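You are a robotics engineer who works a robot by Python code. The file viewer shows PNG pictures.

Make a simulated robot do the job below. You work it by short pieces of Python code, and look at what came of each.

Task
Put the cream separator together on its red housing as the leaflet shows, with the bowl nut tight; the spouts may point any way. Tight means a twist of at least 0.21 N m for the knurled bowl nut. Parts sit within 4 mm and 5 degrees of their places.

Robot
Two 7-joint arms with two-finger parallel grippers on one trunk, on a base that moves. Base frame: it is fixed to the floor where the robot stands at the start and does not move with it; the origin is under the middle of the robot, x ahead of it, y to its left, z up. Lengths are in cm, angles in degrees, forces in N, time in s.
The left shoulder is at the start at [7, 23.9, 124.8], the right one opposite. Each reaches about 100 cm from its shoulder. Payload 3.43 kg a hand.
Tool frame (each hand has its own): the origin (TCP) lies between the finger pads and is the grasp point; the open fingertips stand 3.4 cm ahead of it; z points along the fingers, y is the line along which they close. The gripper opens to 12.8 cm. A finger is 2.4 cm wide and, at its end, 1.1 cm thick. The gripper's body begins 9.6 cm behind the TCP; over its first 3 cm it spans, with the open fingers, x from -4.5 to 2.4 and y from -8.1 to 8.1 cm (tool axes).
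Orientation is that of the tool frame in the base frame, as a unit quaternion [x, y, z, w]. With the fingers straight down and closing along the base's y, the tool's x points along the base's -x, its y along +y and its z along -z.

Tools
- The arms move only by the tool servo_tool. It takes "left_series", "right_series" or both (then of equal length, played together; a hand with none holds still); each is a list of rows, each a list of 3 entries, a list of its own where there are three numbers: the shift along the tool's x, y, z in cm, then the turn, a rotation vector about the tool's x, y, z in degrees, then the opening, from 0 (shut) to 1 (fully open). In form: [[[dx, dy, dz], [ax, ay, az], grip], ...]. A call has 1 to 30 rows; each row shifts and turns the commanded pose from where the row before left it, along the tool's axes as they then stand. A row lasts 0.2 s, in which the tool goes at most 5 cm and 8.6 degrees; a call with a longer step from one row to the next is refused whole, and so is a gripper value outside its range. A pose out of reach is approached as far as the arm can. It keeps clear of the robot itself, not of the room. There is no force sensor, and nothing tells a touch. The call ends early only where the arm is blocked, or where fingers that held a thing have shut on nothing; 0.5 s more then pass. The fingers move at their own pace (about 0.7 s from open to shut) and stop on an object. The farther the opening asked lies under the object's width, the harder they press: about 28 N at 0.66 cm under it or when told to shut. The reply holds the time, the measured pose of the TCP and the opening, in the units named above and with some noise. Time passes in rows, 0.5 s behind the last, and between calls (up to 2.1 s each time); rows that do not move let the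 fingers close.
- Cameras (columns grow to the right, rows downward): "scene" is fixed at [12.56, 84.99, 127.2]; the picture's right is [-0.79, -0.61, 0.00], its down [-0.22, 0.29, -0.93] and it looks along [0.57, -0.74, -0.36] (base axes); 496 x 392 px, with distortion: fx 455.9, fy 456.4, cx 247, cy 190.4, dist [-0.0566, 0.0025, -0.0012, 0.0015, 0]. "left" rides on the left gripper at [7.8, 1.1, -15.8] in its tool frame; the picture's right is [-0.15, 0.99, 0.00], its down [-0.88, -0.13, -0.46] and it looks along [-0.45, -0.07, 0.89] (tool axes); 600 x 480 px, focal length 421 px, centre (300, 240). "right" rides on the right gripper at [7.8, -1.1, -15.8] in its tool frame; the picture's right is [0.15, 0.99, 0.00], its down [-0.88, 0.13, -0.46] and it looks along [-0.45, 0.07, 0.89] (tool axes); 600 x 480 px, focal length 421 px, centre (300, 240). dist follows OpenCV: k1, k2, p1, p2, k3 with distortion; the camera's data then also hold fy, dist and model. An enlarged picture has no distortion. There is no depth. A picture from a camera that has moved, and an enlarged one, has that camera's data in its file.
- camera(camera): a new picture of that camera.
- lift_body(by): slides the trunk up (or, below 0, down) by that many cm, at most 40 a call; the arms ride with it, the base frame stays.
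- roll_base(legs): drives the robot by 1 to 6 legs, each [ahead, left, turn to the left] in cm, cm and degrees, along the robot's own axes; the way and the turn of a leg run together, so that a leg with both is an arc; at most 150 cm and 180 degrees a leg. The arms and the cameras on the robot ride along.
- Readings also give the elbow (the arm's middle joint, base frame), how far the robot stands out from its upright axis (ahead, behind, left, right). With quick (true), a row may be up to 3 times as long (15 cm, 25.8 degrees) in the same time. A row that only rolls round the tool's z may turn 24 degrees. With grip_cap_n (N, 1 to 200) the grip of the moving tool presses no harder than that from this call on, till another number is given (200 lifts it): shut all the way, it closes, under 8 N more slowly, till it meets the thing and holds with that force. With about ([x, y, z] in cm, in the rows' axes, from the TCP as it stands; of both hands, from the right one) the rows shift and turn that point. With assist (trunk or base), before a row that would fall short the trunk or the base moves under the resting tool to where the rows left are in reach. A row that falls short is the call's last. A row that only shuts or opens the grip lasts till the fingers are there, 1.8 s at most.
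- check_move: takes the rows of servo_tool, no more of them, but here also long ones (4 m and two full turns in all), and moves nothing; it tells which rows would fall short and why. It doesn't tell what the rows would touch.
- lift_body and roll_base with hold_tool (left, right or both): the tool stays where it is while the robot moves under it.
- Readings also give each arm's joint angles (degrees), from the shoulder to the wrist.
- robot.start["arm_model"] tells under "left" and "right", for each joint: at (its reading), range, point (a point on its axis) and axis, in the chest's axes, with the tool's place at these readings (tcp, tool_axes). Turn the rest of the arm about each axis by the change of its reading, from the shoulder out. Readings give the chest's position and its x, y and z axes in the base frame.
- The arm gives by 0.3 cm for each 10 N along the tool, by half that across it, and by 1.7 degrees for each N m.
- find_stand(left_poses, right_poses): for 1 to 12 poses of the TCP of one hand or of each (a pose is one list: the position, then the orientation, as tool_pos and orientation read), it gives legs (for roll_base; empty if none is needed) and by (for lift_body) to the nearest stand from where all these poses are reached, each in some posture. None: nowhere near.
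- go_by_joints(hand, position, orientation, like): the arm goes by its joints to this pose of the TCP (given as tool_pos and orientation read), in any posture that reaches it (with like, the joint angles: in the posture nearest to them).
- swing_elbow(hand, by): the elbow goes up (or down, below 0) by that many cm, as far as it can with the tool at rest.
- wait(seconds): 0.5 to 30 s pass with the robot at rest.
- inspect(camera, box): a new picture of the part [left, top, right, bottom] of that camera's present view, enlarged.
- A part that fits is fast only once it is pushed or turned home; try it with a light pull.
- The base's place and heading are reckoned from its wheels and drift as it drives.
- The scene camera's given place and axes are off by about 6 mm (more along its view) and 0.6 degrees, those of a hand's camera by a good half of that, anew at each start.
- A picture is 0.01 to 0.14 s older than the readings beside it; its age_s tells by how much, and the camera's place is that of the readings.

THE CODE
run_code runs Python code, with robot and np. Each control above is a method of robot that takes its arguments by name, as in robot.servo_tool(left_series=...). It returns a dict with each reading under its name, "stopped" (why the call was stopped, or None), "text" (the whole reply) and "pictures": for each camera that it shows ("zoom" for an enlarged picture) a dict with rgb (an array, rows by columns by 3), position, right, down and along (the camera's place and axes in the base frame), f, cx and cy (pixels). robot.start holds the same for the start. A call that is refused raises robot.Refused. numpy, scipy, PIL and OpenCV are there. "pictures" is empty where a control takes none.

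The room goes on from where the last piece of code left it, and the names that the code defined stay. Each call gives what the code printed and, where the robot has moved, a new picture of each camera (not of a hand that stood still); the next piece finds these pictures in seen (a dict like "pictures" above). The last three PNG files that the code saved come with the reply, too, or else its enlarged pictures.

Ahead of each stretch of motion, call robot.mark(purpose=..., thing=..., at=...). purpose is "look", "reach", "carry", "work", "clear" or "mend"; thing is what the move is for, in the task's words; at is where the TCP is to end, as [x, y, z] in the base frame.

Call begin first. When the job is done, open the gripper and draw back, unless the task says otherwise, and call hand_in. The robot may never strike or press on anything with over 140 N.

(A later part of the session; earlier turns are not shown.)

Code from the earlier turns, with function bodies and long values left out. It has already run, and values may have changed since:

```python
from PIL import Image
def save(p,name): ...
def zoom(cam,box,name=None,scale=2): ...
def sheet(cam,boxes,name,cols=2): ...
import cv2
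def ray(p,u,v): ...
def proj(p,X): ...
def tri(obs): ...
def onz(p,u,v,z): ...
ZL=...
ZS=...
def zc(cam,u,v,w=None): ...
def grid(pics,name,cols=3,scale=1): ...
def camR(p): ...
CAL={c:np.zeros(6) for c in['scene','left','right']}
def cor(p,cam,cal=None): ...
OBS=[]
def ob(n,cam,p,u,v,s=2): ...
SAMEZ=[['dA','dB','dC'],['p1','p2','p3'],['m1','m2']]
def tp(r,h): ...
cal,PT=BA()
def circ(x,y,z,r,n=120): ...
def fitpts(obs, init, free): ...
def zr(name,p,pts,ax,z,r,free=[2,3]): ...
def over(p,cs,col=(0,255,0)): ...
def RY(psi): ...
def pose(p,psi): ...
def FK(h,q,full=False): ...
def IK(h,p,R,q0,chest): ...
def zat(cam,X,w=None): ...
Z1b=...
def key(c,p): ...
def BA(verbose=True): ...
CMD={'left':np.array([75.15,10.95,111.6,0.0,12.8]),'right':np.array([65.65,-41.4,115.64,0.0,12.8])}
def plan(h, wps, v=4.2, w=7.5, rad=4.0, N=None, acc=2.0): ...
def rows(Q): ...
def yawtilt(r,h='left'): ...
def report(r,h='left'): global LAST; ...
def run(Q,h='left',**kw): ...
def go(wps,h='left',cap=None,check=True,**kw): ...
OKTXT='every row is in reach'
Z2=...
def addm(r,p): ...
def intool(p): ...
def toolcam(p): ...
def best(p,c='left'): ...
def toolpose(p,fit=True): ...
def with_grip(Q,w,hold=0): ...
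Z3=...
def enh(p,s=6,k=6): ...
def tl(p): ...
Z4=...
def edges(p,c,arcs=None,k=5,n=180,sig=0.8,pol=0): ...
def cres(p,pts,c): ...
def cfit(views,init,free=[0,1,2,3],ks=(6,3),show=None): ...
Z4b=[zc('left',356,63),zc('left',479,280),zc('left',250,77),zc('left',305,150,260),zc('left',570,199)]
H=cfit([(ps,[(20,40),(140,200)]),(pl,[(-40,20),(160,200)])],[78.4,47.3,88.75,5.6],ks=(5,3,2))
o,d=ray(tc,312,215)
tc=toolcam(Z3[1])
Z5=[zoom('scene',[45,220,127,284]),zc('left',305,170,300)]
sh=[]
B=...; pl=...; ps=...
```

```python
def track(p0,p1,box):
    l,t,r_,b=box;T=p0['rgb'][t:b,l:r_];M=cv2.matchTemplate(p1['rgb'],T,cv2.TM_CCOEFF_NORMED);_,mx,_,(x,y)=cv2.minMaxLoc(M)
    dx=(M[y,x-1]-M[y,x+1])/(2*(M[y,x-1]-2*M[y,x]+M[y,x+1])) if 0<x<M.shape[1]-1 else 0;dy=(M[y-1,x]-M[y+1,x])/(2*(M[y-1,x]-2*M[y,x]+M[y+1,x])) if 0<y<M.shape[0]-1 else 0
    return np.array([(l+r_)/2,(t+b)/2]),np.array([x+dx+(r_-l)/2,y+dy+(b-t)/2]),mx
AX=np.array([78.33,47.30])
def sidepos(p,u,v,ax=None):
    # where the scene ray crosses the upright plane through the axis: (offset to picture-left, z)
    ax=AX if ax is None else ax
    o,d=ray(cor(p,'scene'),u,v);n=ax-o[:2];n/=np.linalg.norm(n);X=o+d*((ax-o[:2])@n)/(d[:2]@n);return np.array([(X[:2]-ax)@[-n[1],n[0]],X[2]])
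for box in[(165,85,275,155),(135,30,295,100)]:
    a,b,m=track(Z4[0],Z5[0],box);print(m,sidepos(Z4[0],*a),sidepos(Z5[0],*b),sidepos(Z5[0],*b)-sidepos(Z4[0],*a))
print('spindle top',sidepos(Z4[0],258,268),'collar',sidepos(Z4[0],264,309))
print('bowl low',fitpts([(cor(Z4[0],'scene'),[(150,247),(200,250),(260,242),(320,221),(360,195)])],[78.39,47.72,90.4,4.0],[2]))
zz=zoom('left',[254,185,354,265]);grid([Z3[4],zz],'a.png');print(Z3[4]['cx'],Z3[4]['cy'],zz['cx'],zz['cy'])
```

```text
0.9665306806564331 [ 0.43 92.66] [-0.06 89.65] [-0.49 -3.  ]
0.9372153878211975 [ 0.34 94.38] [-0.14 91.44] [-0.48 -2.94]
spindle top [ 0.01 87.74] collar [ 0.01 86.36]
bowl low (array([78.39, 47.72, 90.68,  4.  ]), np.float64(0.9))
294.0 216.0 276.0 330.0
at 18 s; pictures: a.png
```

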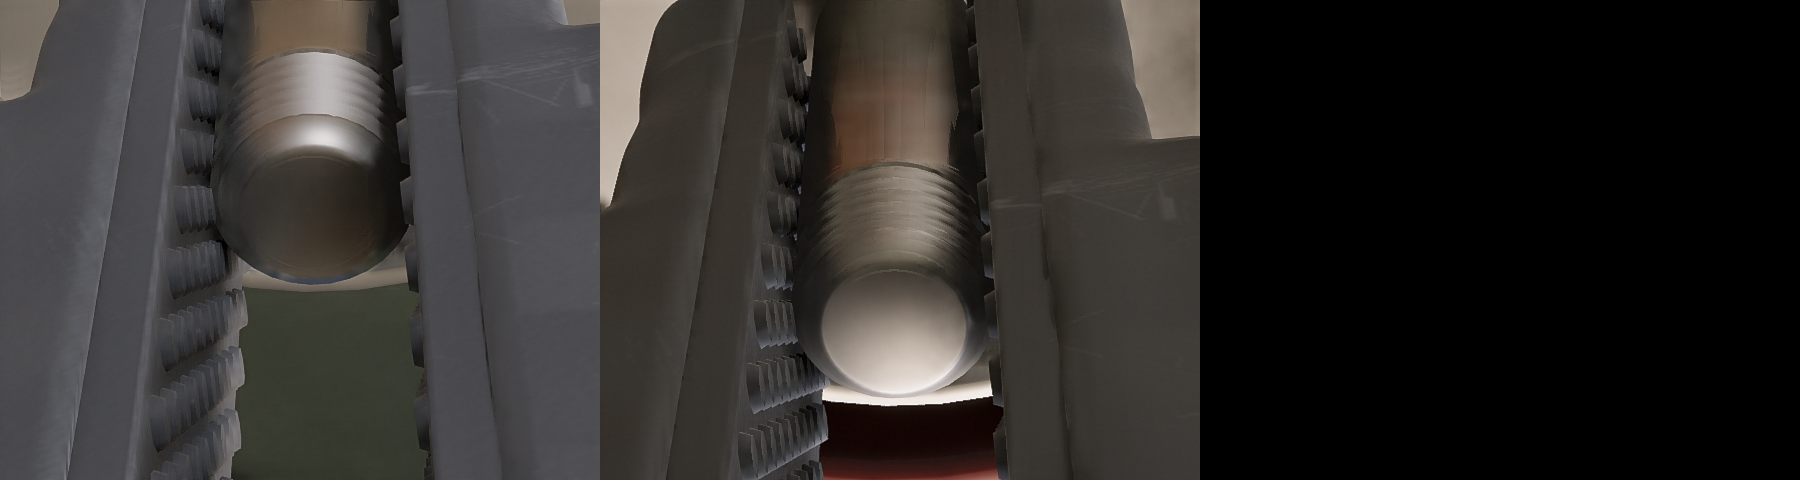

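```python
r=go([[78.19,47.39,94.25,180,0,0.4]])
Z6=[zoom('scene',[45,220,127,284]),zoom('left',[254,185,354,265]),zc('left',305,170,300)];tl(Z6[1])
for box in[(205,105,305,170),(170,45,330,115)]:
    a,b,m=track(Z5[0],Z6[0],box);print(m,sidepos(Z6[0],*b)-sidepos(Z5[0],*a))
print(track(zz,Z6[1],(215,160,375,400)))
grid(Z6,'a.png')
```

```text
left t 18.5 stopped: None cmd [ 78.19  47.39  94.25 180.     0.  ] err [-0.15 -0.12  0.37] rot [0.34 0.34 0.23] w 1.35 q [80.3, 67.3, -85.1, 64.3, -91.9, 85.1, -2.7] elbow [44.72, 42.22, 121.57] chest z 124.62
tool [78.1  47.3  94.67] [-0.09 -0.09  0.42] [0.31 0.65 0.25]
0.9959803223609924 [ 0.11 -0.21]
0.9772142171859741 [ 0.1  -0.19]
(array([295., 280.]), array([295.02, 279.92], dtype=float32), 0.9984046220779419)
at 19 s; pictures: scene, a.png
```

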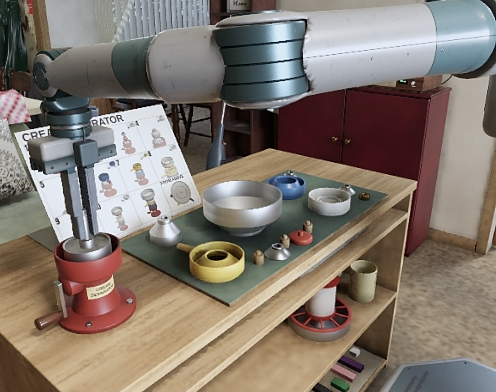

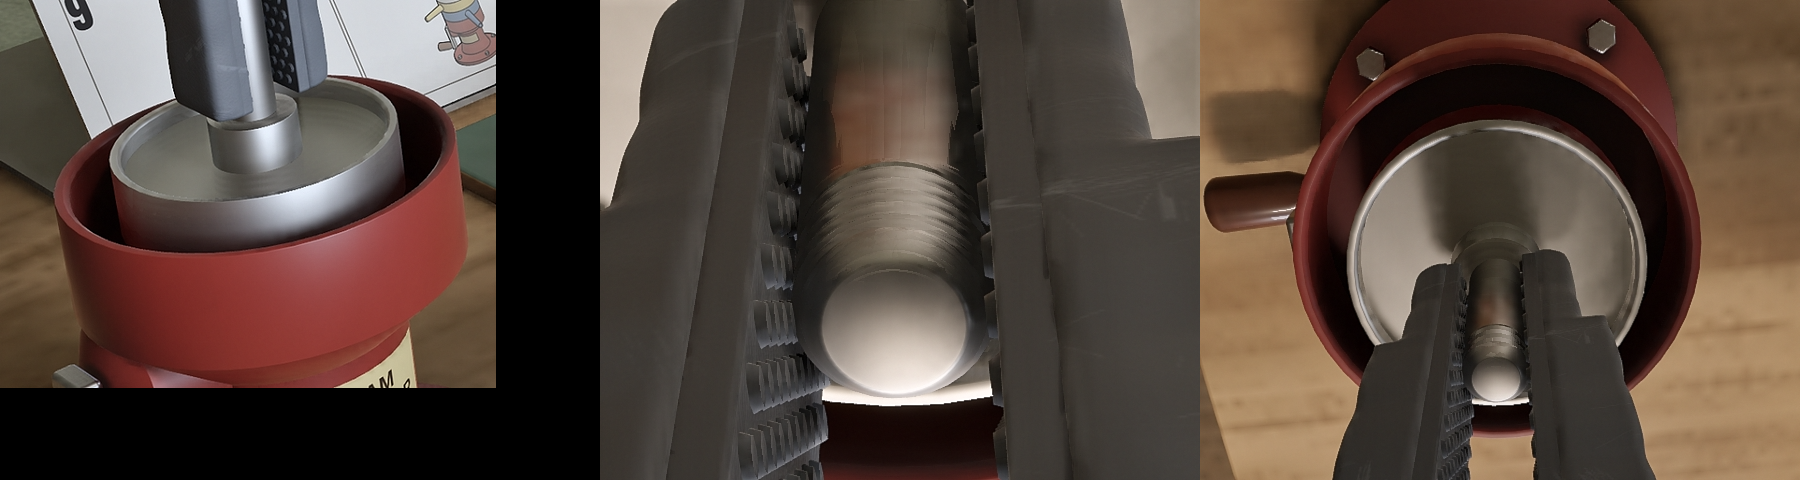

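```python
def twist(dpsi,n,off=(0,0),dz=0,w=None,acc=1.5):
    c=CMD['left'].copy();off=np.array([off[0],off[1],0.]);ax=c[:3]+RY(c[3])@off
    a=min(acc,n/2);t=np.arange(n+1.);u=np.where(t<a,t*t/(2*a),np.where(t>n-a,n-a-(n-t)**2/(2*a),t-a/2))/(n-a)
    return np.array([np.r_[ax+[0,0,dz*k]-RY(c[3]+dpsi*k)@off,c[3]+dpsi*k,c[4] if w is None else w] for k in u])
robot.mark(purpose='work',thing='bowl base',at=[78.19,47.39,93.7])
r=run(twist(-45,9,(0.15,-0.02)))
Z7=[zoom('scene',[45,220,127,284]),zoom('left',[254,185,354,265]),zc('left',305,170,300)];tl(Z7[1])
a,b,m=track(Z6[0],Z7[0],(200,135,330,215));print(m,sidepos(Z7[0],*b)-sidepos(Z6[0],*a))
grid(Z7,'a.png')
```

```text
left t 20.8 stopped: None cmd [ 78.22  47.5   94.25 135.     0.  ] err [ 0.02 -0.05 -0.04] rot [-0.02  0.26 -0.03] w 1.36 q [79.3, 67.5, -84.0, 64.4, -92.1, 84.7, -48.1] elbow [44.52, 42.36, 121.22] chest z 124.57
tool [78.24 47.23 94.31] [ 0.02 -0.27  0.06] [0.21 0.3  0.03]
0.9461172223091125 [ 0.02 -0.49]
at 21 s; pictures: scene, left, a.png
```

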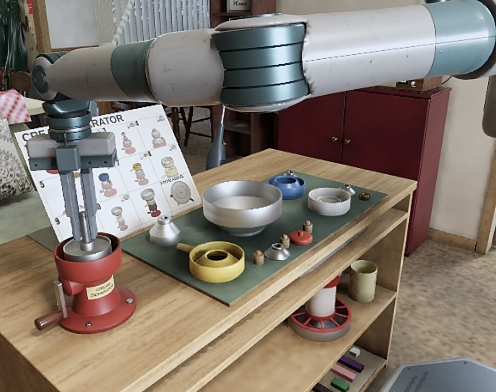

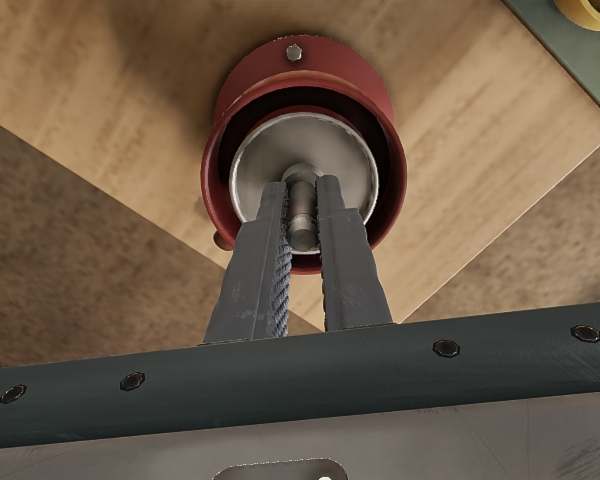

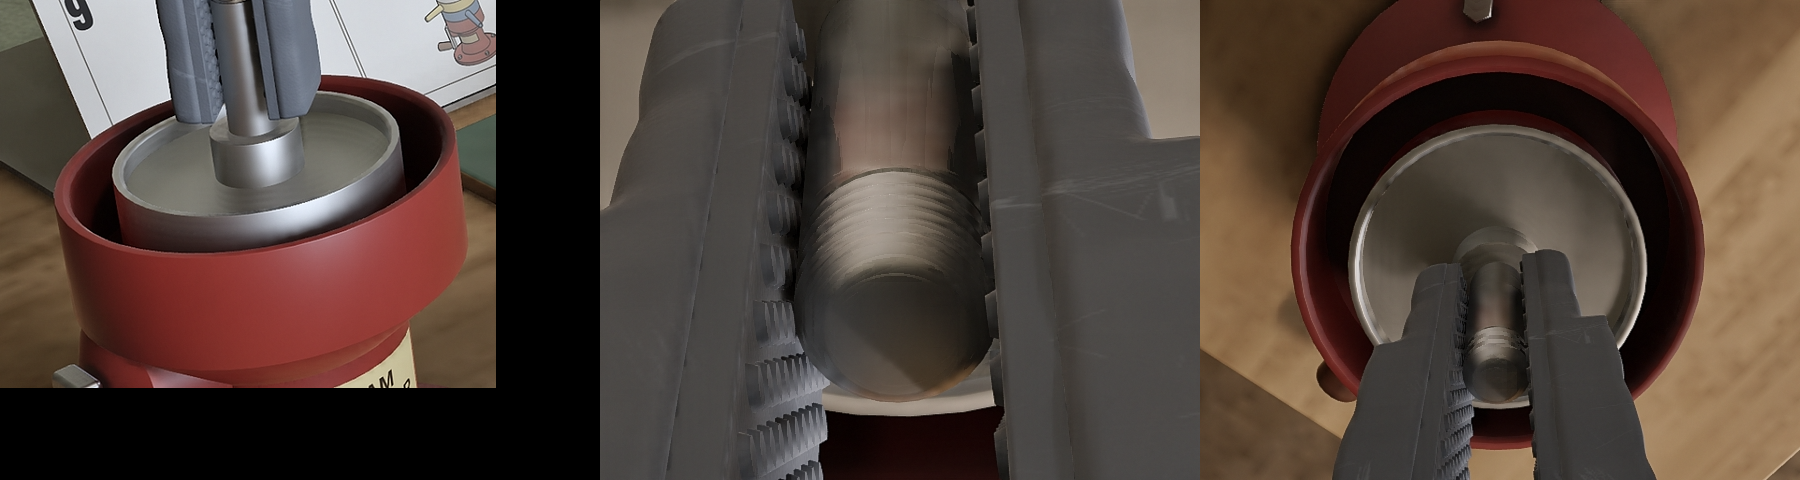

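```python
c=CMD['left']
r=go([[c[0],c[1],93.45,135,0,0.4]])
Z8=[zoom('scene',[45,220,127,284]),zoom('left',[254,185,354,265]),zc('left',305,170,300)];tl(Z8[1])
for box in[(205,115,310,190),(165,40,325,125)]:
    a,b,m=track(Z7[0],Z8[0],box);print(m,sidepos(Z8[0],*b)-sidepos(Z7[0],*a))
print(track(Z7[1],Z8[1],(215,160,375,400)))
grid(Z8,'a.png')
```

```text
left t 22.0 stopped: None cmd [ 78.22  47.5   93.45 135.     0.  ] err [ 0.06 -0.26  0.35] rot [ 0.04  0.11 -0.18] w 1.35 q [78.8, 67.4, -84.0, 64.2, -92.1, 84.1, -48.3] elbow [44.67, 42.35, 121.12] chest z 124.58
tool [78.24 47.31 93.87] [ 0.02 -0.19  0.42] [ 0.13  0.09 -0.2 ]
0.9872361421585083 [ 0.01 -0.52]
0.847054660320282 [-0.   -0.48]
(array([295., 280.]), array([295.21, 280.95], dtype=float32), 0.9941052198410034)
at 22 s; pictures: scene, left, a.png
```

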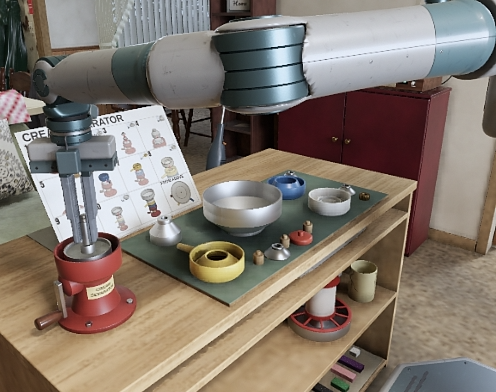

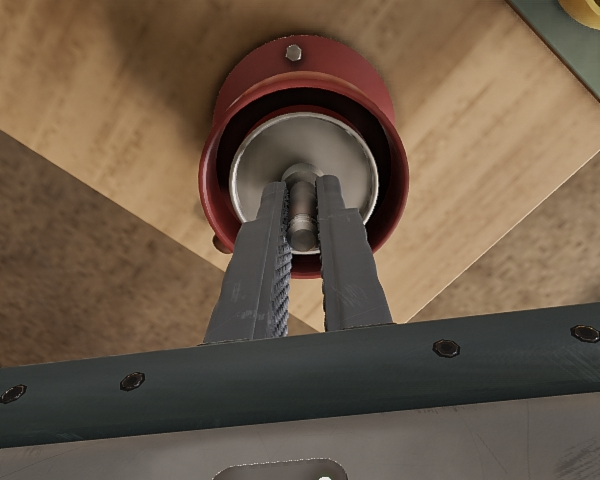

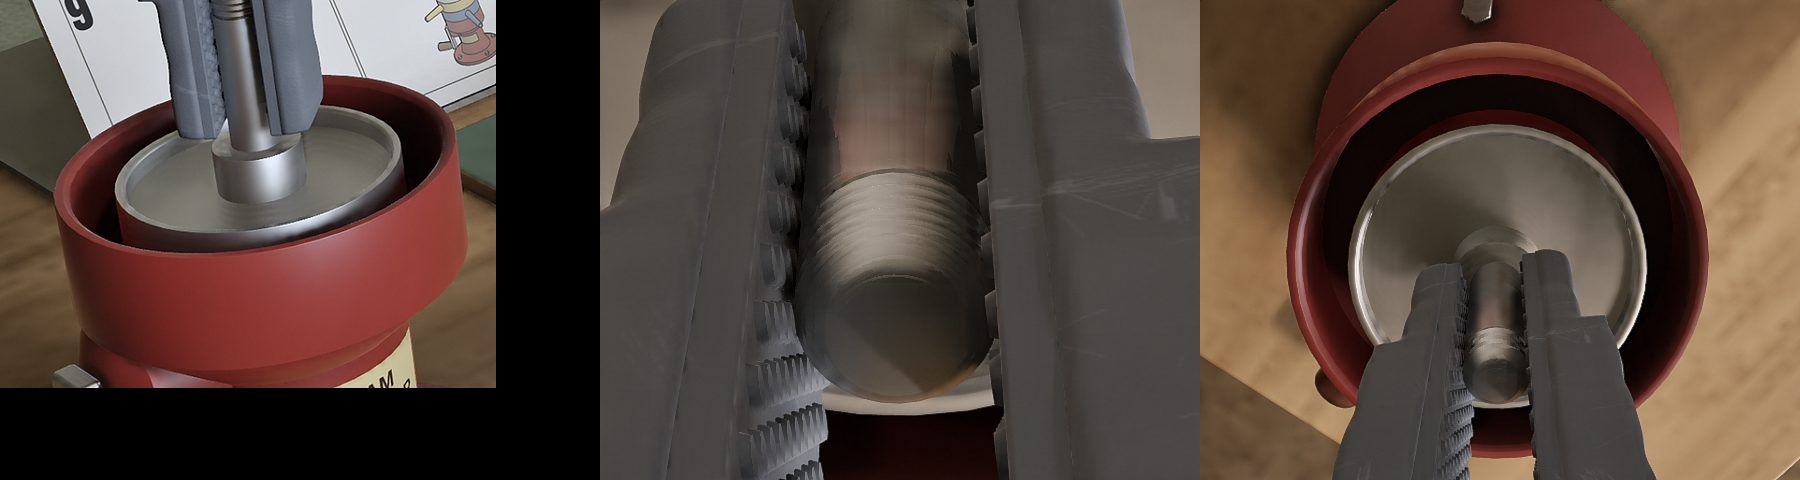

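```python
sh=[]
for z_,n,arc in[(Z3[2],'dB',(60,190)),(Z3[3],'dC',(0,120)),(Z2[2],'dB',(70,190))]:
    p=best(z_);c=cfit([(p,None)],[*PT[n],0.76],free=[0,1,3],ks=(10,4,2),show=sh)
    cfit([(p,[arc],1)],[c[0],c[1],c[2]-.55,1.3],free=[2],ks=(8,4,2),show=sh)
    cfit([(p,[(arc[0]+190,arc[1]+170)])],[c[0],c[1],c[2]-.1,1.3],free=[3],ks=(6,4,2))
zs=zat('scene',PT['dA']);im=np.array(Image.fromarray(zs['rgb'][140:260,175:325]).resize((600,480),Image.BICUBIC))
grid(sh[:5]+[im],'d.png')
```

```text
fit [ 68.19 -31.41  79.07   0.77] med 0.24 [180]
  fit [ 68.19 -31.41  78.62   1.3 ] med 0.24 [59]
  fit [ 68.19 -31.41  78.97   1.27] med 0.3 [21]
  fit [ 87.66 -31.41  79.07   0.77] med 0.25 [179]
  fit [ 87.66 -31.41  78.62   1.3 ] med 0.25 [42]
  fit [ 87.66 -31.41  78.97   1.27] med 0.35 [38]
  fit [ 68.19 -31.42  79.07   0.77] med 0.25 [180]
  fit [ 68.19 -31.42  78.63   1.3 ] med 0.0 [56]
  fit [ 68.19 -31.42  78.97   1.3 ] med 0.13 [45]
at 22 s; pictures: d.png
```

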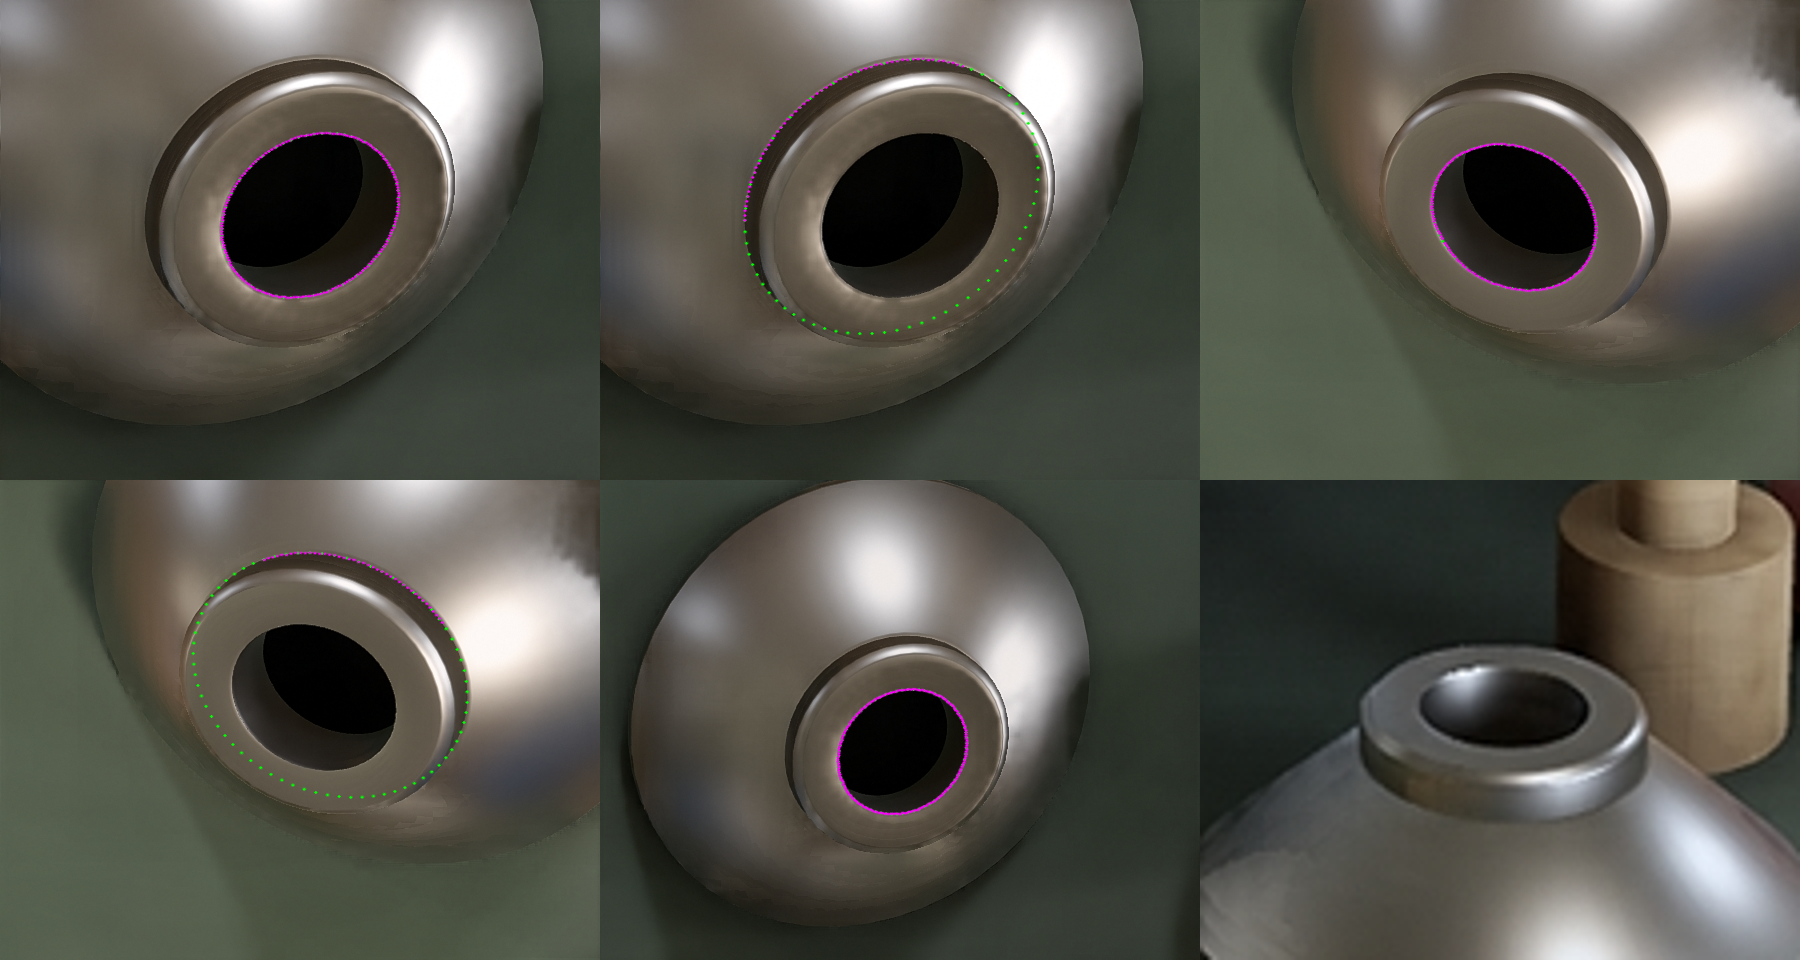

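```python
CMD['left'][:4]=[78.24,47.35,93.5,135]
def release_then(w,wps,**kw):
    c0=CMD['left'].copy();CMD['left'][4]=w;Q=plan('left',wps,**kw);CMD['left']=c0
    return np.vstack([c0,Q])
def chk(Q):
    c=robot.check_move(left_series=rows(Q)[:30])
    if c['text']!=OKTXT: print(c['text']);raise SystemExit
    print('rows',len(Q)-1);return Q
d=PT['dA']
robot.mark(purpose='clear',thing='bowl base',at=[78.24,47.35,93.8])
c=CMD['left'];run(np.array([c,np.r_[c[:4],4.2]]))
robot.mark(purpose='reach',thing='first disc',at=[d[0],d[1],82.1])
r=go([[78.24,47.35,104,135,4.2],[d[0],d[1],93,135,4.2],[d[0],d[1],83.2,135,4.2,2.5]],rad=[3,5])
Z9=[zat('scene',d),zat('left',d),zat('left',d,200)];grid(Z9,'a.png');tl(Z9[1])
```

```text
left t 22.5 stopped: None cmd [ 78.24  47.35  93.5  135.     4.2 ] err [-0.07 -0.01 -0.03] rot [ 0.04  0.11 -0.28] w 4.12 q [78.5, 67.4, -84.1, 64.4, -92.1, 83.8, -48.2] elbow [44.38, 42.4, 120.95] chest z 124.59
left t 27.0 stopped: None cmd [ 63.01  11.34  83.2  135.     4.2 ] err [-0.16 -0.07 -0.04] rot [ 0.04  0.11 -0.18] w 4.12 q [67.5, 61.5, -93.6, 125.1, -112.8, 77.5, 21.5] elbow [47.01, 39.98, 115.56] chest z 124.71
tool [62.9  11.21 83.35] [-0.11 -0.13  0.15] [ 0.14  0.12 -0.18]
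at 27 s; pictures: scene, left, a.png
```

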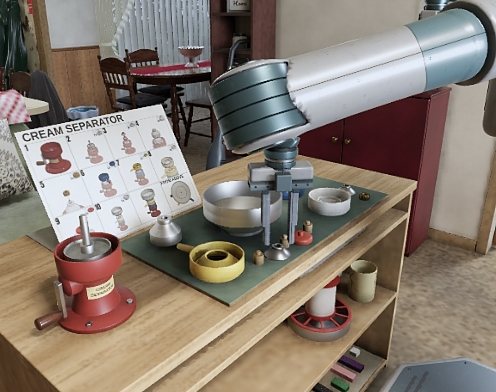

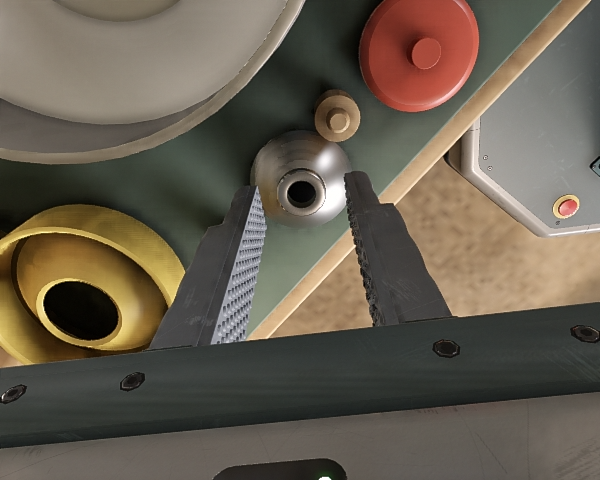

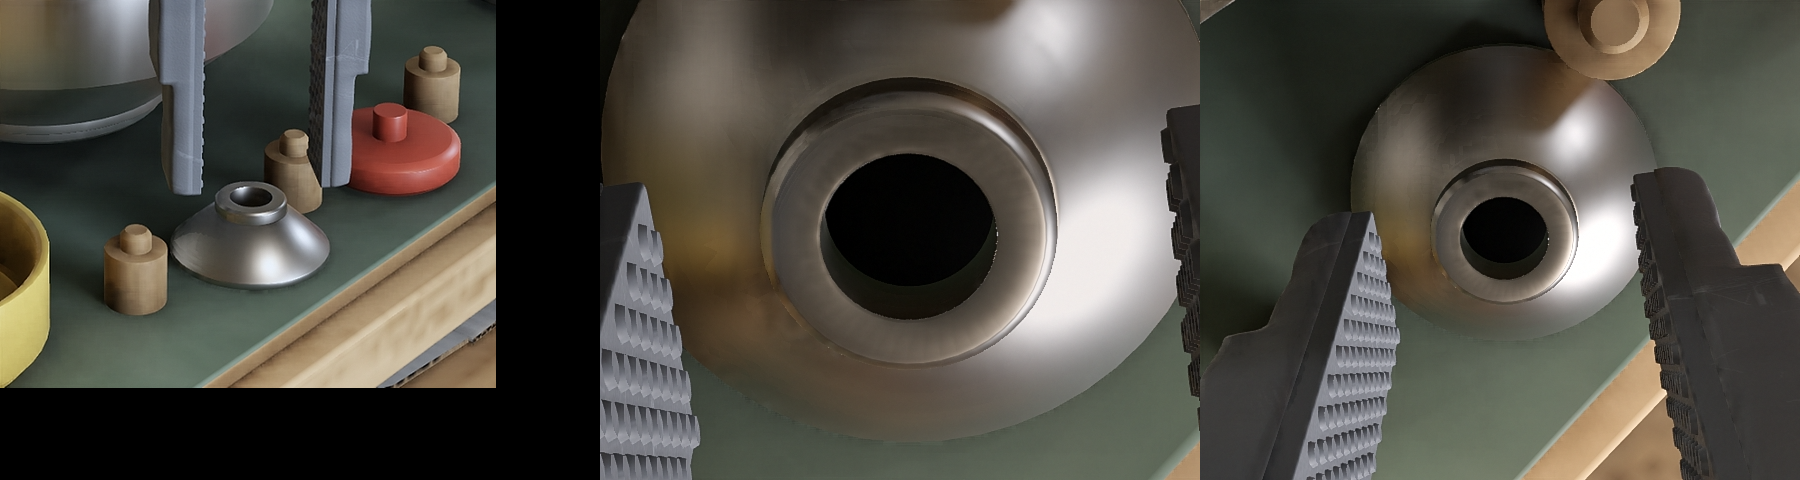

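```python
np.set_printoptions(precision=3)
for z_,n in[(Z3[2],'dB'),(Z3[3],'dC'),(Z2[2],'dB'),(Z2[3],'dC')]: cfit([(best(z_),None)],[*PT[n],0.76],free=[0,1,3],ks=(10,4,2))
sh=[]
def holetool(z_,u,v,zguess,r=0.768,arcs=None,show=None,free=[0,1,2]):
    tc=toolcam(z_);X=onz(tc,u,v,zguess);return cfit([(tc,arcs)],[*X,r],free=free,ks=(8,4,2),show=show)
hc=holetool(Z9[1],309,236,4.2,show=sh)
uv=proj(toolcam(Z9[1]),hc[:3])[0];ob('dA','left',Z9[1],*uv,1.5)
Z9b=[zat('left',PT['p2']),zat('left',PT['float']),zat('left',PT['yhole']),zoom('scene',[45,205,127,269])]
for z_,n,rr in zip(Z9b,['p2','float','yhole'],[0.38,0.6,2.11]):
    p=cor(z_,'left');c=cfit([(p,None)],[*PT[n],rr],free=[0,1,3],ks=(14,6,3,2),show=sh);ob(n,'left',z_,*proj(p,c[:3])[0],2)
np.set_printoptions(precision=2)
BA(False);t,R=tl(Z9[1]);print(PT['dA'],R.T@(PT['dA']-t),CAL)
ps=cor(Z9[0],'scene');print(proj(ps,[t+R@x for x in np.array([[-1.15,-2.13,3.4],[-1.15,2.13,3.4]])]),proj(ps,PT['dA']))
grid(sh+[Z9b[3],np.array(Image.fromarray(Z9[0]['rgb'][120:280,160:360]).resize((600,480),Image.BICUBIC))],'d.png')
```

```text
fit [ 68.192 -31.409  79.071   0.768] med 0.24 [180]
  fit [ 87.661 -31.41   79.073   0.766] med 0.25 [179]
  fit [ 68.192 -31.418  79.071   0.767] med 0.25 [180]
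  fit [ 87.666 -31.418  79.073   0.765] med 0.24 [180]
  fit [ 0.018 -0.142  4.361  0.768] med 0.24 [179]
  fit [63.841  7.202 79.651  0.439] med 0.56 [88]
  fit [62.532  2.572 79.205  0.625] med 0.37 [127]
  fit [69.177 24.177 80.182  2.109] med 0.26 [179]
cost 16.6 n 68 worst [('stem', 'right', 0.9), ('dA', 'right', 0.8), ('p3', 'right', 0.7)] base [-0.12  0.25  0.1 ]
tool [62.87 11.24 83.35] [-0.13 -0.1   0.15] [ 0.16  0.12 -0.11]
[63.   11.32 79.08] [ 0.05 -0.14  4.27] {'scene': array([-0.48,  0.36,  1.06, -0.15, -0.46,  0.02]), 'left': array([-0.02,  0.21, -0.45,  0.  , -0.41, -0.19]), 'right': array([ 0.13,  0.25,  0.21, -0.17, -0.21, -0.12])}
[[201.26 193.42]
 [319.08 186.59]] [[249.96 196.07]]
at 27 s; pictures: d.png
```

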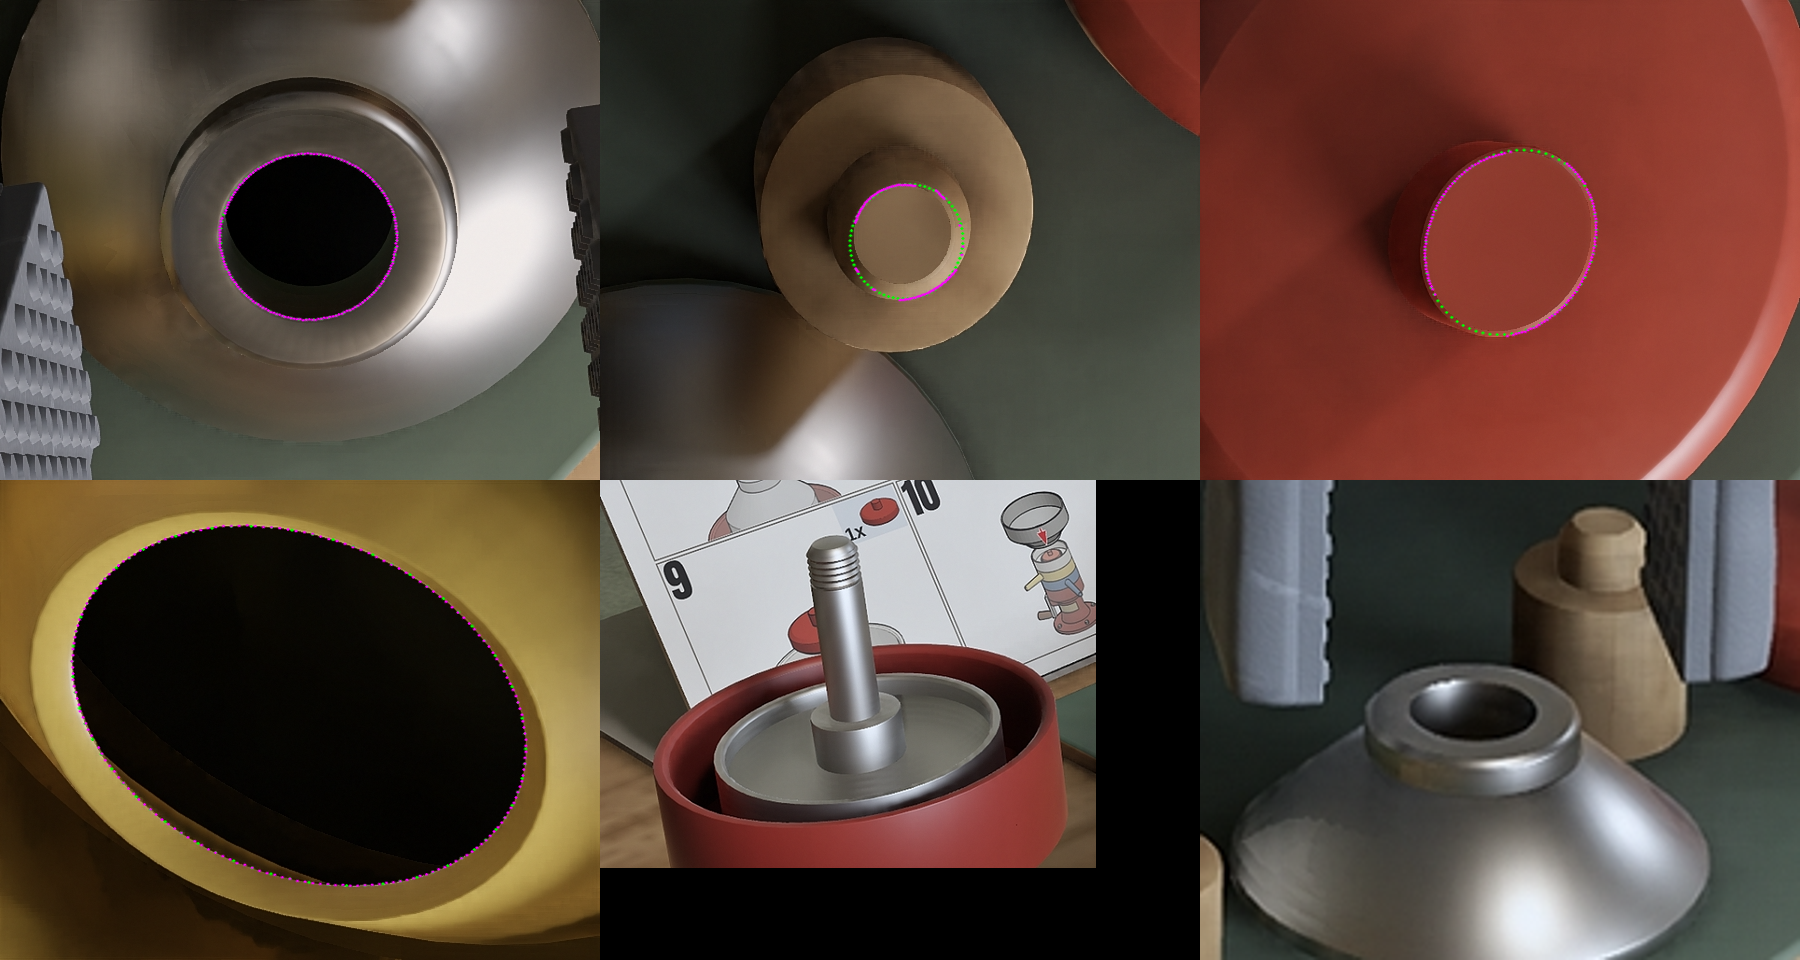

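```python
i=[k for k,o in enumerate(OBS) if o[0]=='p2'][-1];OBS[i]=OBS[i][:3]+(303,234,2)
print('stem top',sidepos(Z9b[3],232,62),'hub',sidepos(Z9b[3],257,231))
def rel(d): c=CMD['left'];return c[:3]+RY(c[3])@np.array(d)
g=rel([0.04,-0.14,1.27])
r=run(with_grip(plan('left',[[*g,135,3.8,0.7]]),0))
Z10=[zat('scene',d),zc('left',300,210),zc('left',300,200,200)];tl(Z10[1]);sh=[]
tc=toolcam(Z10[1]);hc=cfit([(tc,None)],[0,0,3.0,0.765],free=[0,1],ks=(25,10,4));hc=cfit([(tc,None)],hc,free=[0,1,2],ks=(6,3,2),show=sh)
def crop(p,l,t,w=200): return np.array(Image.fromarray(p['rgb'][t:t+int(w*.8),l:l+w]).resize((600,480),Image.BICUBIC))
grid([crop(Z10[0],160,120),sh[0],Z10[2]],'a.png')
```

```text
stem top [-0.04 94.97] hub [-0.04 89.55]
left t 29.7 stopped: None cmd [ 63.13  11.41  81.93 135.     0.  ] err [-0.07  0.02  0.15] rot [-0.06  0.15 -0.18] w 2.5 q [66.2, 61.2, -93.8, 123.8, -113.9, 76.2, 20.8] elbow [46.78, 40.18, 115.02] chest z 124.71
tool [63.08 11.35 82.13] [-0.05 -0.06  0.2 ] [ 0.01  0.04 -0.11]
  fit [ 0.08 -0.02  3.    0.77] med 0.25 [179]
  fit [ 0.08 -0.02  3.    0.77] med 0.24 [180]
at 30 s; pictures: scene, left, a.png
```

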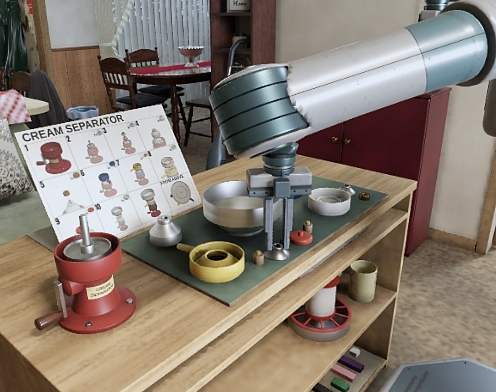

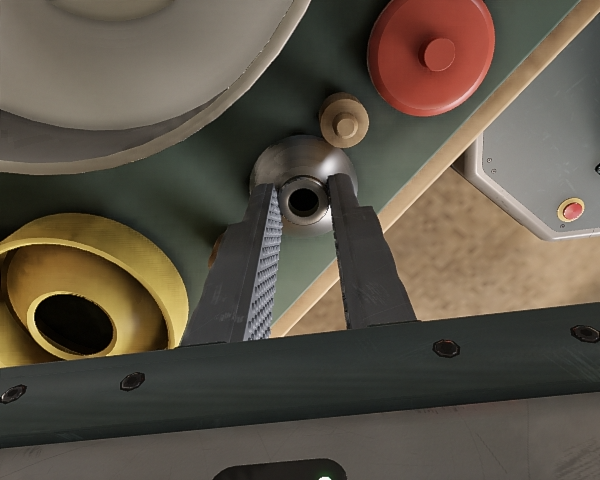

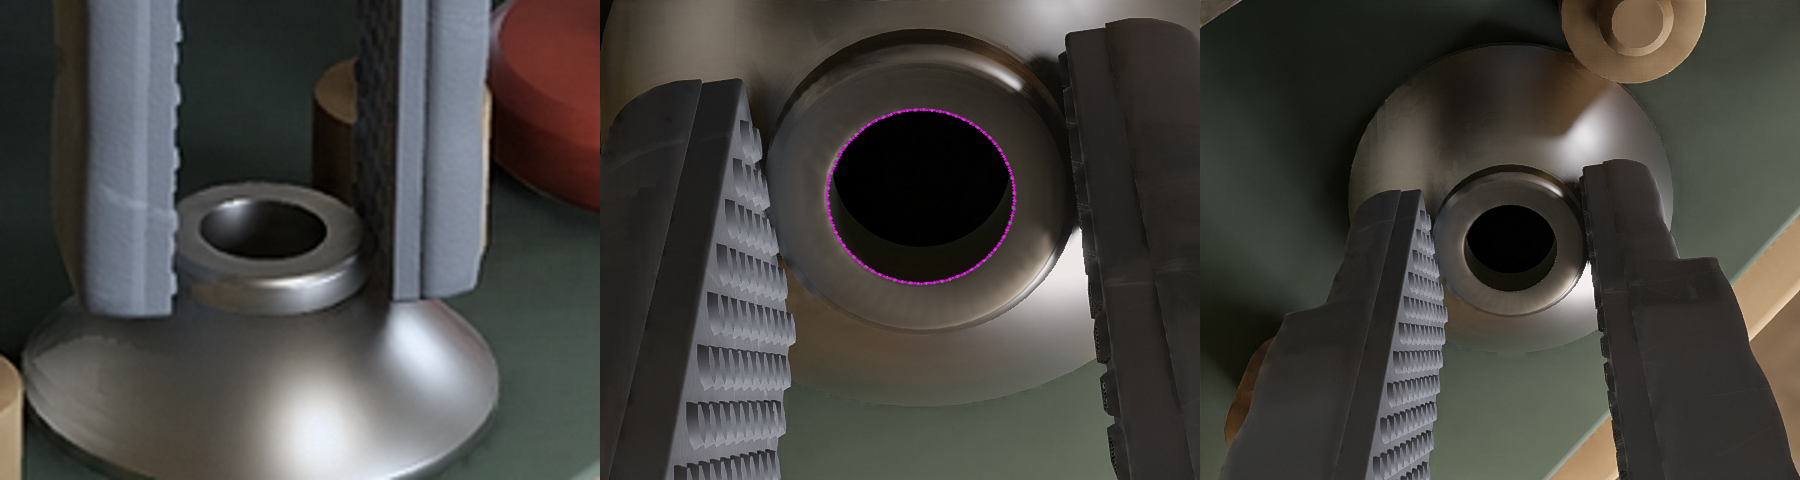

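```python
robot.mark(purpose='carry',thing='first disc',at=[78.27,47.33,93.4])
c=CMD['left'].copy()
r=go([[c[0],c[1],93,135,0,3.5],[75,39.5,104,135,0],[78.27,47.33,104,135,0,3],[78.27,47.33,99.3,135,0,1.5]],rad=[5,4,2])
def lookdisc():
    Z=[zoom('scene',[45,195,127,259]),zc('left',300,210),zc('left',305,160,260)];t,R=tl(Z[1]);sh=[]
    tc=toolcam(Z[1]);hc=cfit([(tc,None)],[0,0,3.0,0.765],free=[0,1],ks=(20,8,4));hc=cfit([(tc,None)],hc,free=[0,1,2],ks=(4,3,2),show=sh)
    pl=cor(Z[2],'left');Hh=cfit([(pl,[(-45,15),(165,215)],1)],[*AX,88.8,5.6],free=[0,1,2],ks=(9,4,2),show=sh)
    W=t+R@hc[:3]+np.r_[AX,88.8]-Hh[:3];print('hole world',W,'off',W[:2]-AX)
    hs=cfit([(cor(Z[0],'scene'),None)],[*W,0.765],free=[1,2],ks=(5,3,2),show=sh)
    br=np.clip(255*(Z[1]['rgb']/255.)**.5,0,255).astype(np.uint8)
    grid([Z[0],br,sh[1]],'a.png');return Z,W,hs
Z11,W,hs=lookdisc()
```

```text
left t 34.4 stopped: None cmd [ 78.27  47.33  99.3  135.     0.  ] err [ 0.    0.01 -0.16] rot [-0.06  0.15 -0.18] w 2.48 q [83.7, 67.9, -82.6, 64.9, -92.7, 90.3, -48.1] elbow [44.71, 42.16, 122.75] chest z 124.66
tool [78.3  47.23 99.23] [ 0.03 -0.1  -0.07] [ 0.02  0.21 -0.08]
  fit [ 0.08 -0.02  3.    0.77] med 0.32 [165]
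  fit [ 0.1  -0.02  2.97  0.77] med 0.28 [173]
  fit [78.28 47.21 88.85  5.6 ] med 0.2 [51]
hole world [78.43 47.27 96.21] off [ 0.1  -0.03]
  fit [78.43 47.29 96.18  0.77] med 0.24 [179]
at 34 s; pictures: scene, left, a.png
```

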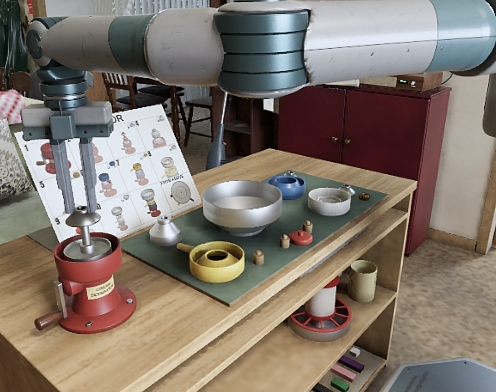

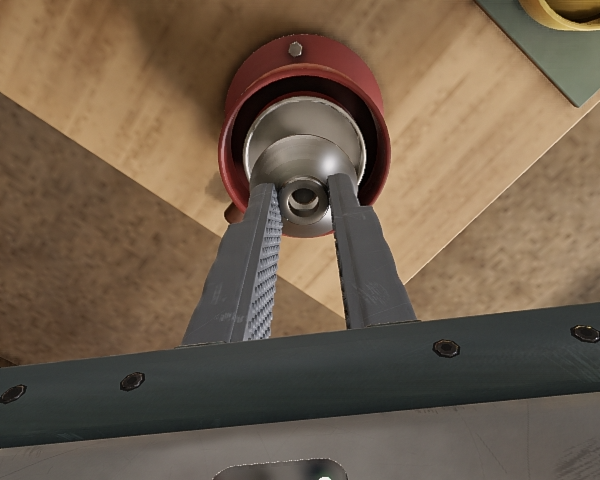

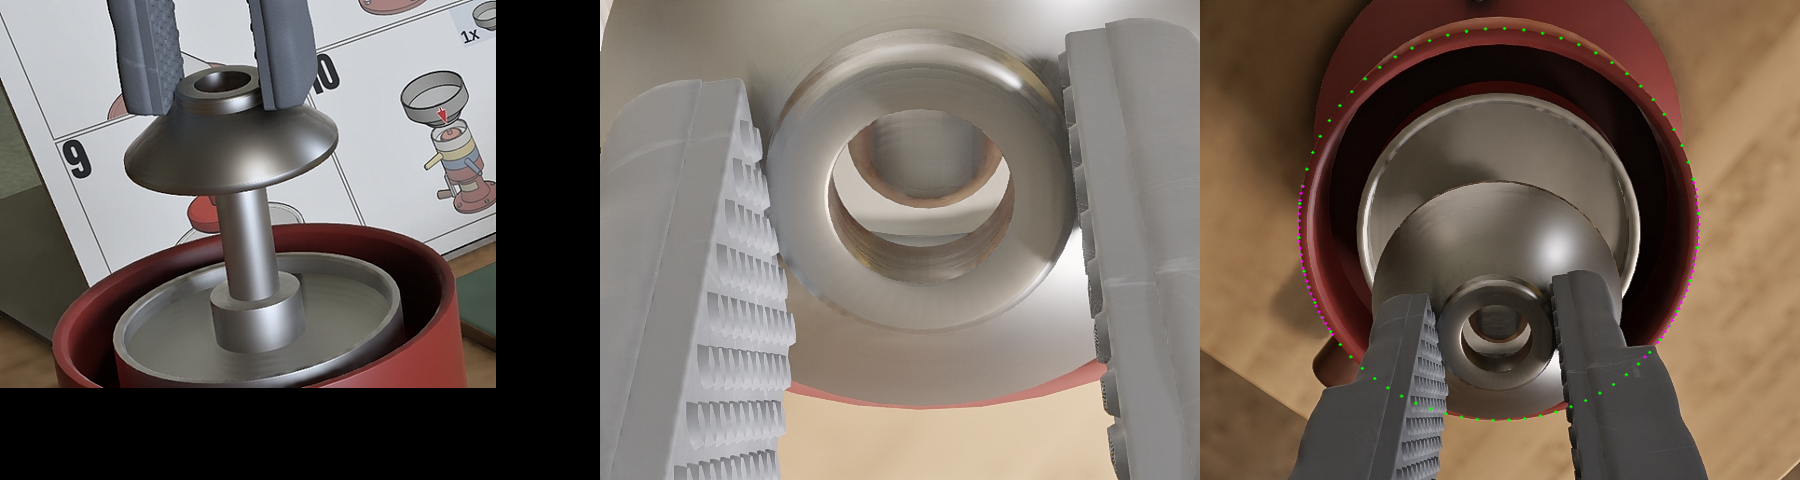

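```python
tc=toolcam(Z11[1]);st=fitpts([(tc,[(275,140),(383,140),(330,196),(292,180),(368,180)])],[0,0,4.2,0.47],[0,1,3]);print(st)
dxy=st[0][:2]-[0.095,-0.02];print(dxy,RY(135)@np.r_[dxy,0])
assert np.linalg.norm(dxy)<0.25
g=rel([*dxy,0])
r=go([[g[0],g[1],98.8,135,0,0.4],[g[0],g[1],97.5,135,0,0.6],[g[0],g[1],93.55,135,0,1.2]],rad=.3)
def lookseat(zexp):
    Z=[zoom('scene',[45,205,127,269]),zc('left',300,210),zc('left',305,170,300)];t,R=tl(Z[1]);sh=[]
    ps=cor(Z[0],'scene');c=cfit([(ps,[(170,380)])],[*AX,zexp-0.45,1.3],free=[2],ks=(6,3,2),show=sh)
    grid([crop(Z[0],100,100,300),Z[1],Z[2]],'a.png');return Z
Z12=lookseat(90.45)
```

```text
(array([0.07, 0.05, 4.2 , 0.47]), np.float64(0.6))
[-0.02  0.07] [-0.07 -0.04  0.  ]
left t 36.7 stopped: None cmd [ 78.2   47.29  93.55 135.     0.  ] err [-0.03  0.13 -0.13] rot [-0.06  0.15 -0.18] w 2.48 q [78.8, 67.3, -84.9, 63.9, -91.5, 83.2, -48.6] elbow [44.9, 42.04, 121.29] chest z 124.82
tool [78.19 47.29 93.52] [-0.01 -0.01 -0.03] [-0.06  0.23 -0.21]
  fit [78.33 47.3  90.04  1.3 ] med 0.25 [86]
at 37 s; pictures: scene, left, a.png
```

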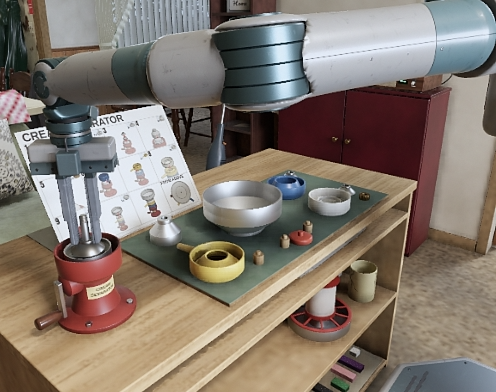

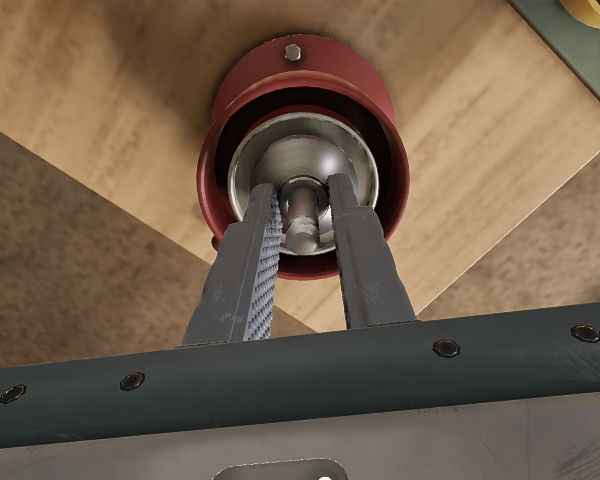

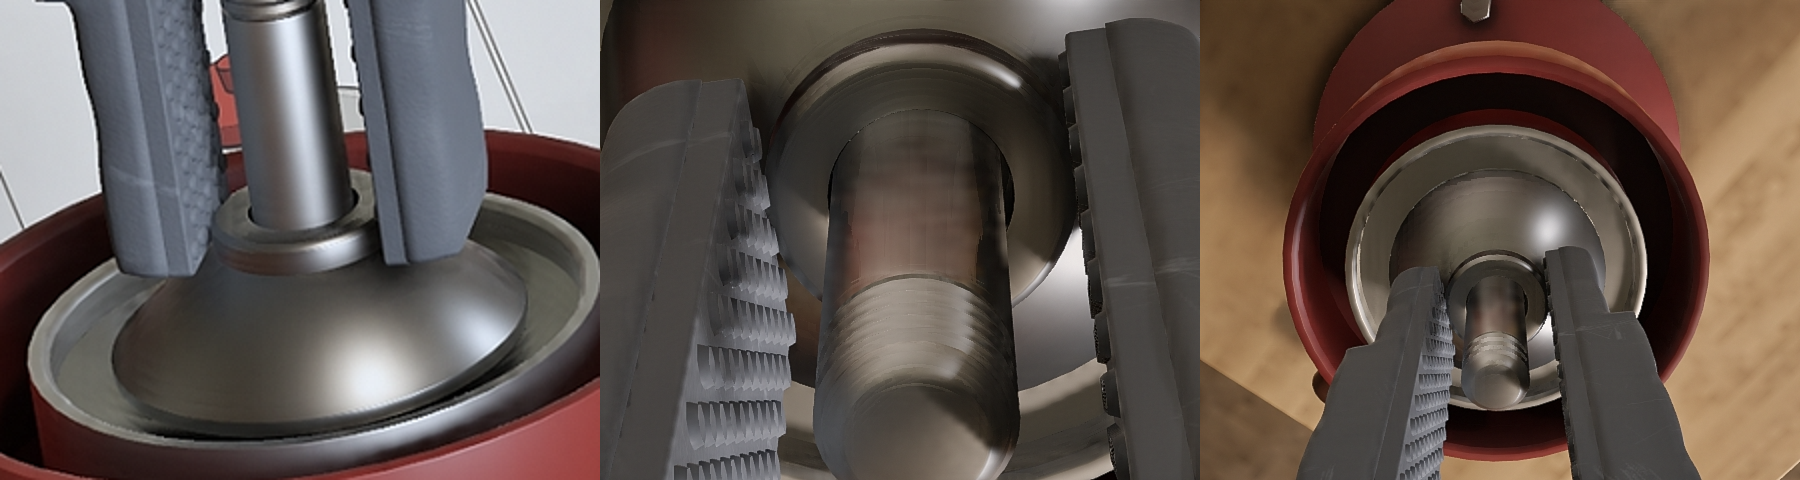

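```python
def opento(w,thing,**kw):
    c=CMD['left'].copy();robot.mark(purpose='clear',thing=thing,at=[float(x) for x in c[:3]]);return run(np.array([c,np.r_[c[:4],w]]),**kw)
def fl(v): return [round(float(x),2) for x in v]
def predisc(n):
    d=PT[n];Z=[zat('scene',d),zat('left',d),zoom('scene',[45,205,127,269])];t,R=tl(Z[1]);sh=[]
    tc=toolcam(Z[1]);e=R.T@(d-t);print('expected',e)
    hc=cfit([(tc,None,1)],[*e,0.765],free=[0,1],ks=(30,15,6));hc=cfit([(tc,None)],hc,free=[0,1,2],ks=(6,3,2),show=sh)
    grid([Z[0],sh[0],Z[2]],'a.png');return Z,hc
opento(4.2,'first disc')
d=PT['dB'];robot.mark(purpose='reach',thing='second disc',at=fl([d[0],d[1],82.1]))
c=CMD['left'].copy()
r=go([[c[0],c[1],103.5,135,4.2],[d[0]+.1,d[1]+.1,93,135,4.2],[d[0]+.1,d[1]+.1,83.1,135,4.2,2.5]],rad=[3,5])
Z13,hc=predisc('dB')
```

```text
left t 37.3 stopped: None cmd [ 78.2   47.29  93.55 135.     4.2 ] err [-0.03  0.14 -0.16] rot [-0.17  0.19 -0.28] w 4.19 q [78.7, 67.2, -84.9, 63.7, -91.4, 83.3, -48.7] elbow [44.83, 42.13, 121.13] chest z 124.82
left t 43.9 stopped: None cmd [ 68.29 -31.33  83.1  135.     4.2 ] err [-0.19 -0.11  0.04] rot [-0.11  0.04 -0.28] w 4.19 q [71.8, 2.4, -95.4, 92.7, -108.6, 84.8, 46.9] elbow [65.93, 2.35, 111.03] chest z 124.69
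tool [ 68.21 -31.43  83.16] [-0.09 -0.1   0.06] [-0.01  0.2  -0.17]
expected [-0.   -0.    4.08]
Traceback (most recent call last):
  File "code21", line 28, in cfit
    s=least_squares(f,c[free],loss='soft_l1',f_scale=.6);c[free]=s.x
  File "code21", line 27, in f
    cc=c.copy();cc[free]=x;return np.concatenate([cres(v[0],e,cc) for v,e in zip(views,E)])
                                                  ~~~~^^^^^^^^^^^
  File "code21", line 21, in cres
    d0=d(pts);return d0/np.hypot(d(pts+[1,0])-d0,d(pts+[0,1])-d0)
  File "code21", line 19, in d
    D=np.outer((pts[:,0]-p['cx'])/p['f'],p['right'])+np.outer((pts[:,1]-p['cy'])/p['f'],p['down'])+p['along']
                ~~~^^^^^
IndexError: too many indices for array: array is 1-dimensional, but 2 were indexed
at 44 s; pictures: scene, left, 227_zoom.png, 229_zoom.png, 230_zoom.png
```

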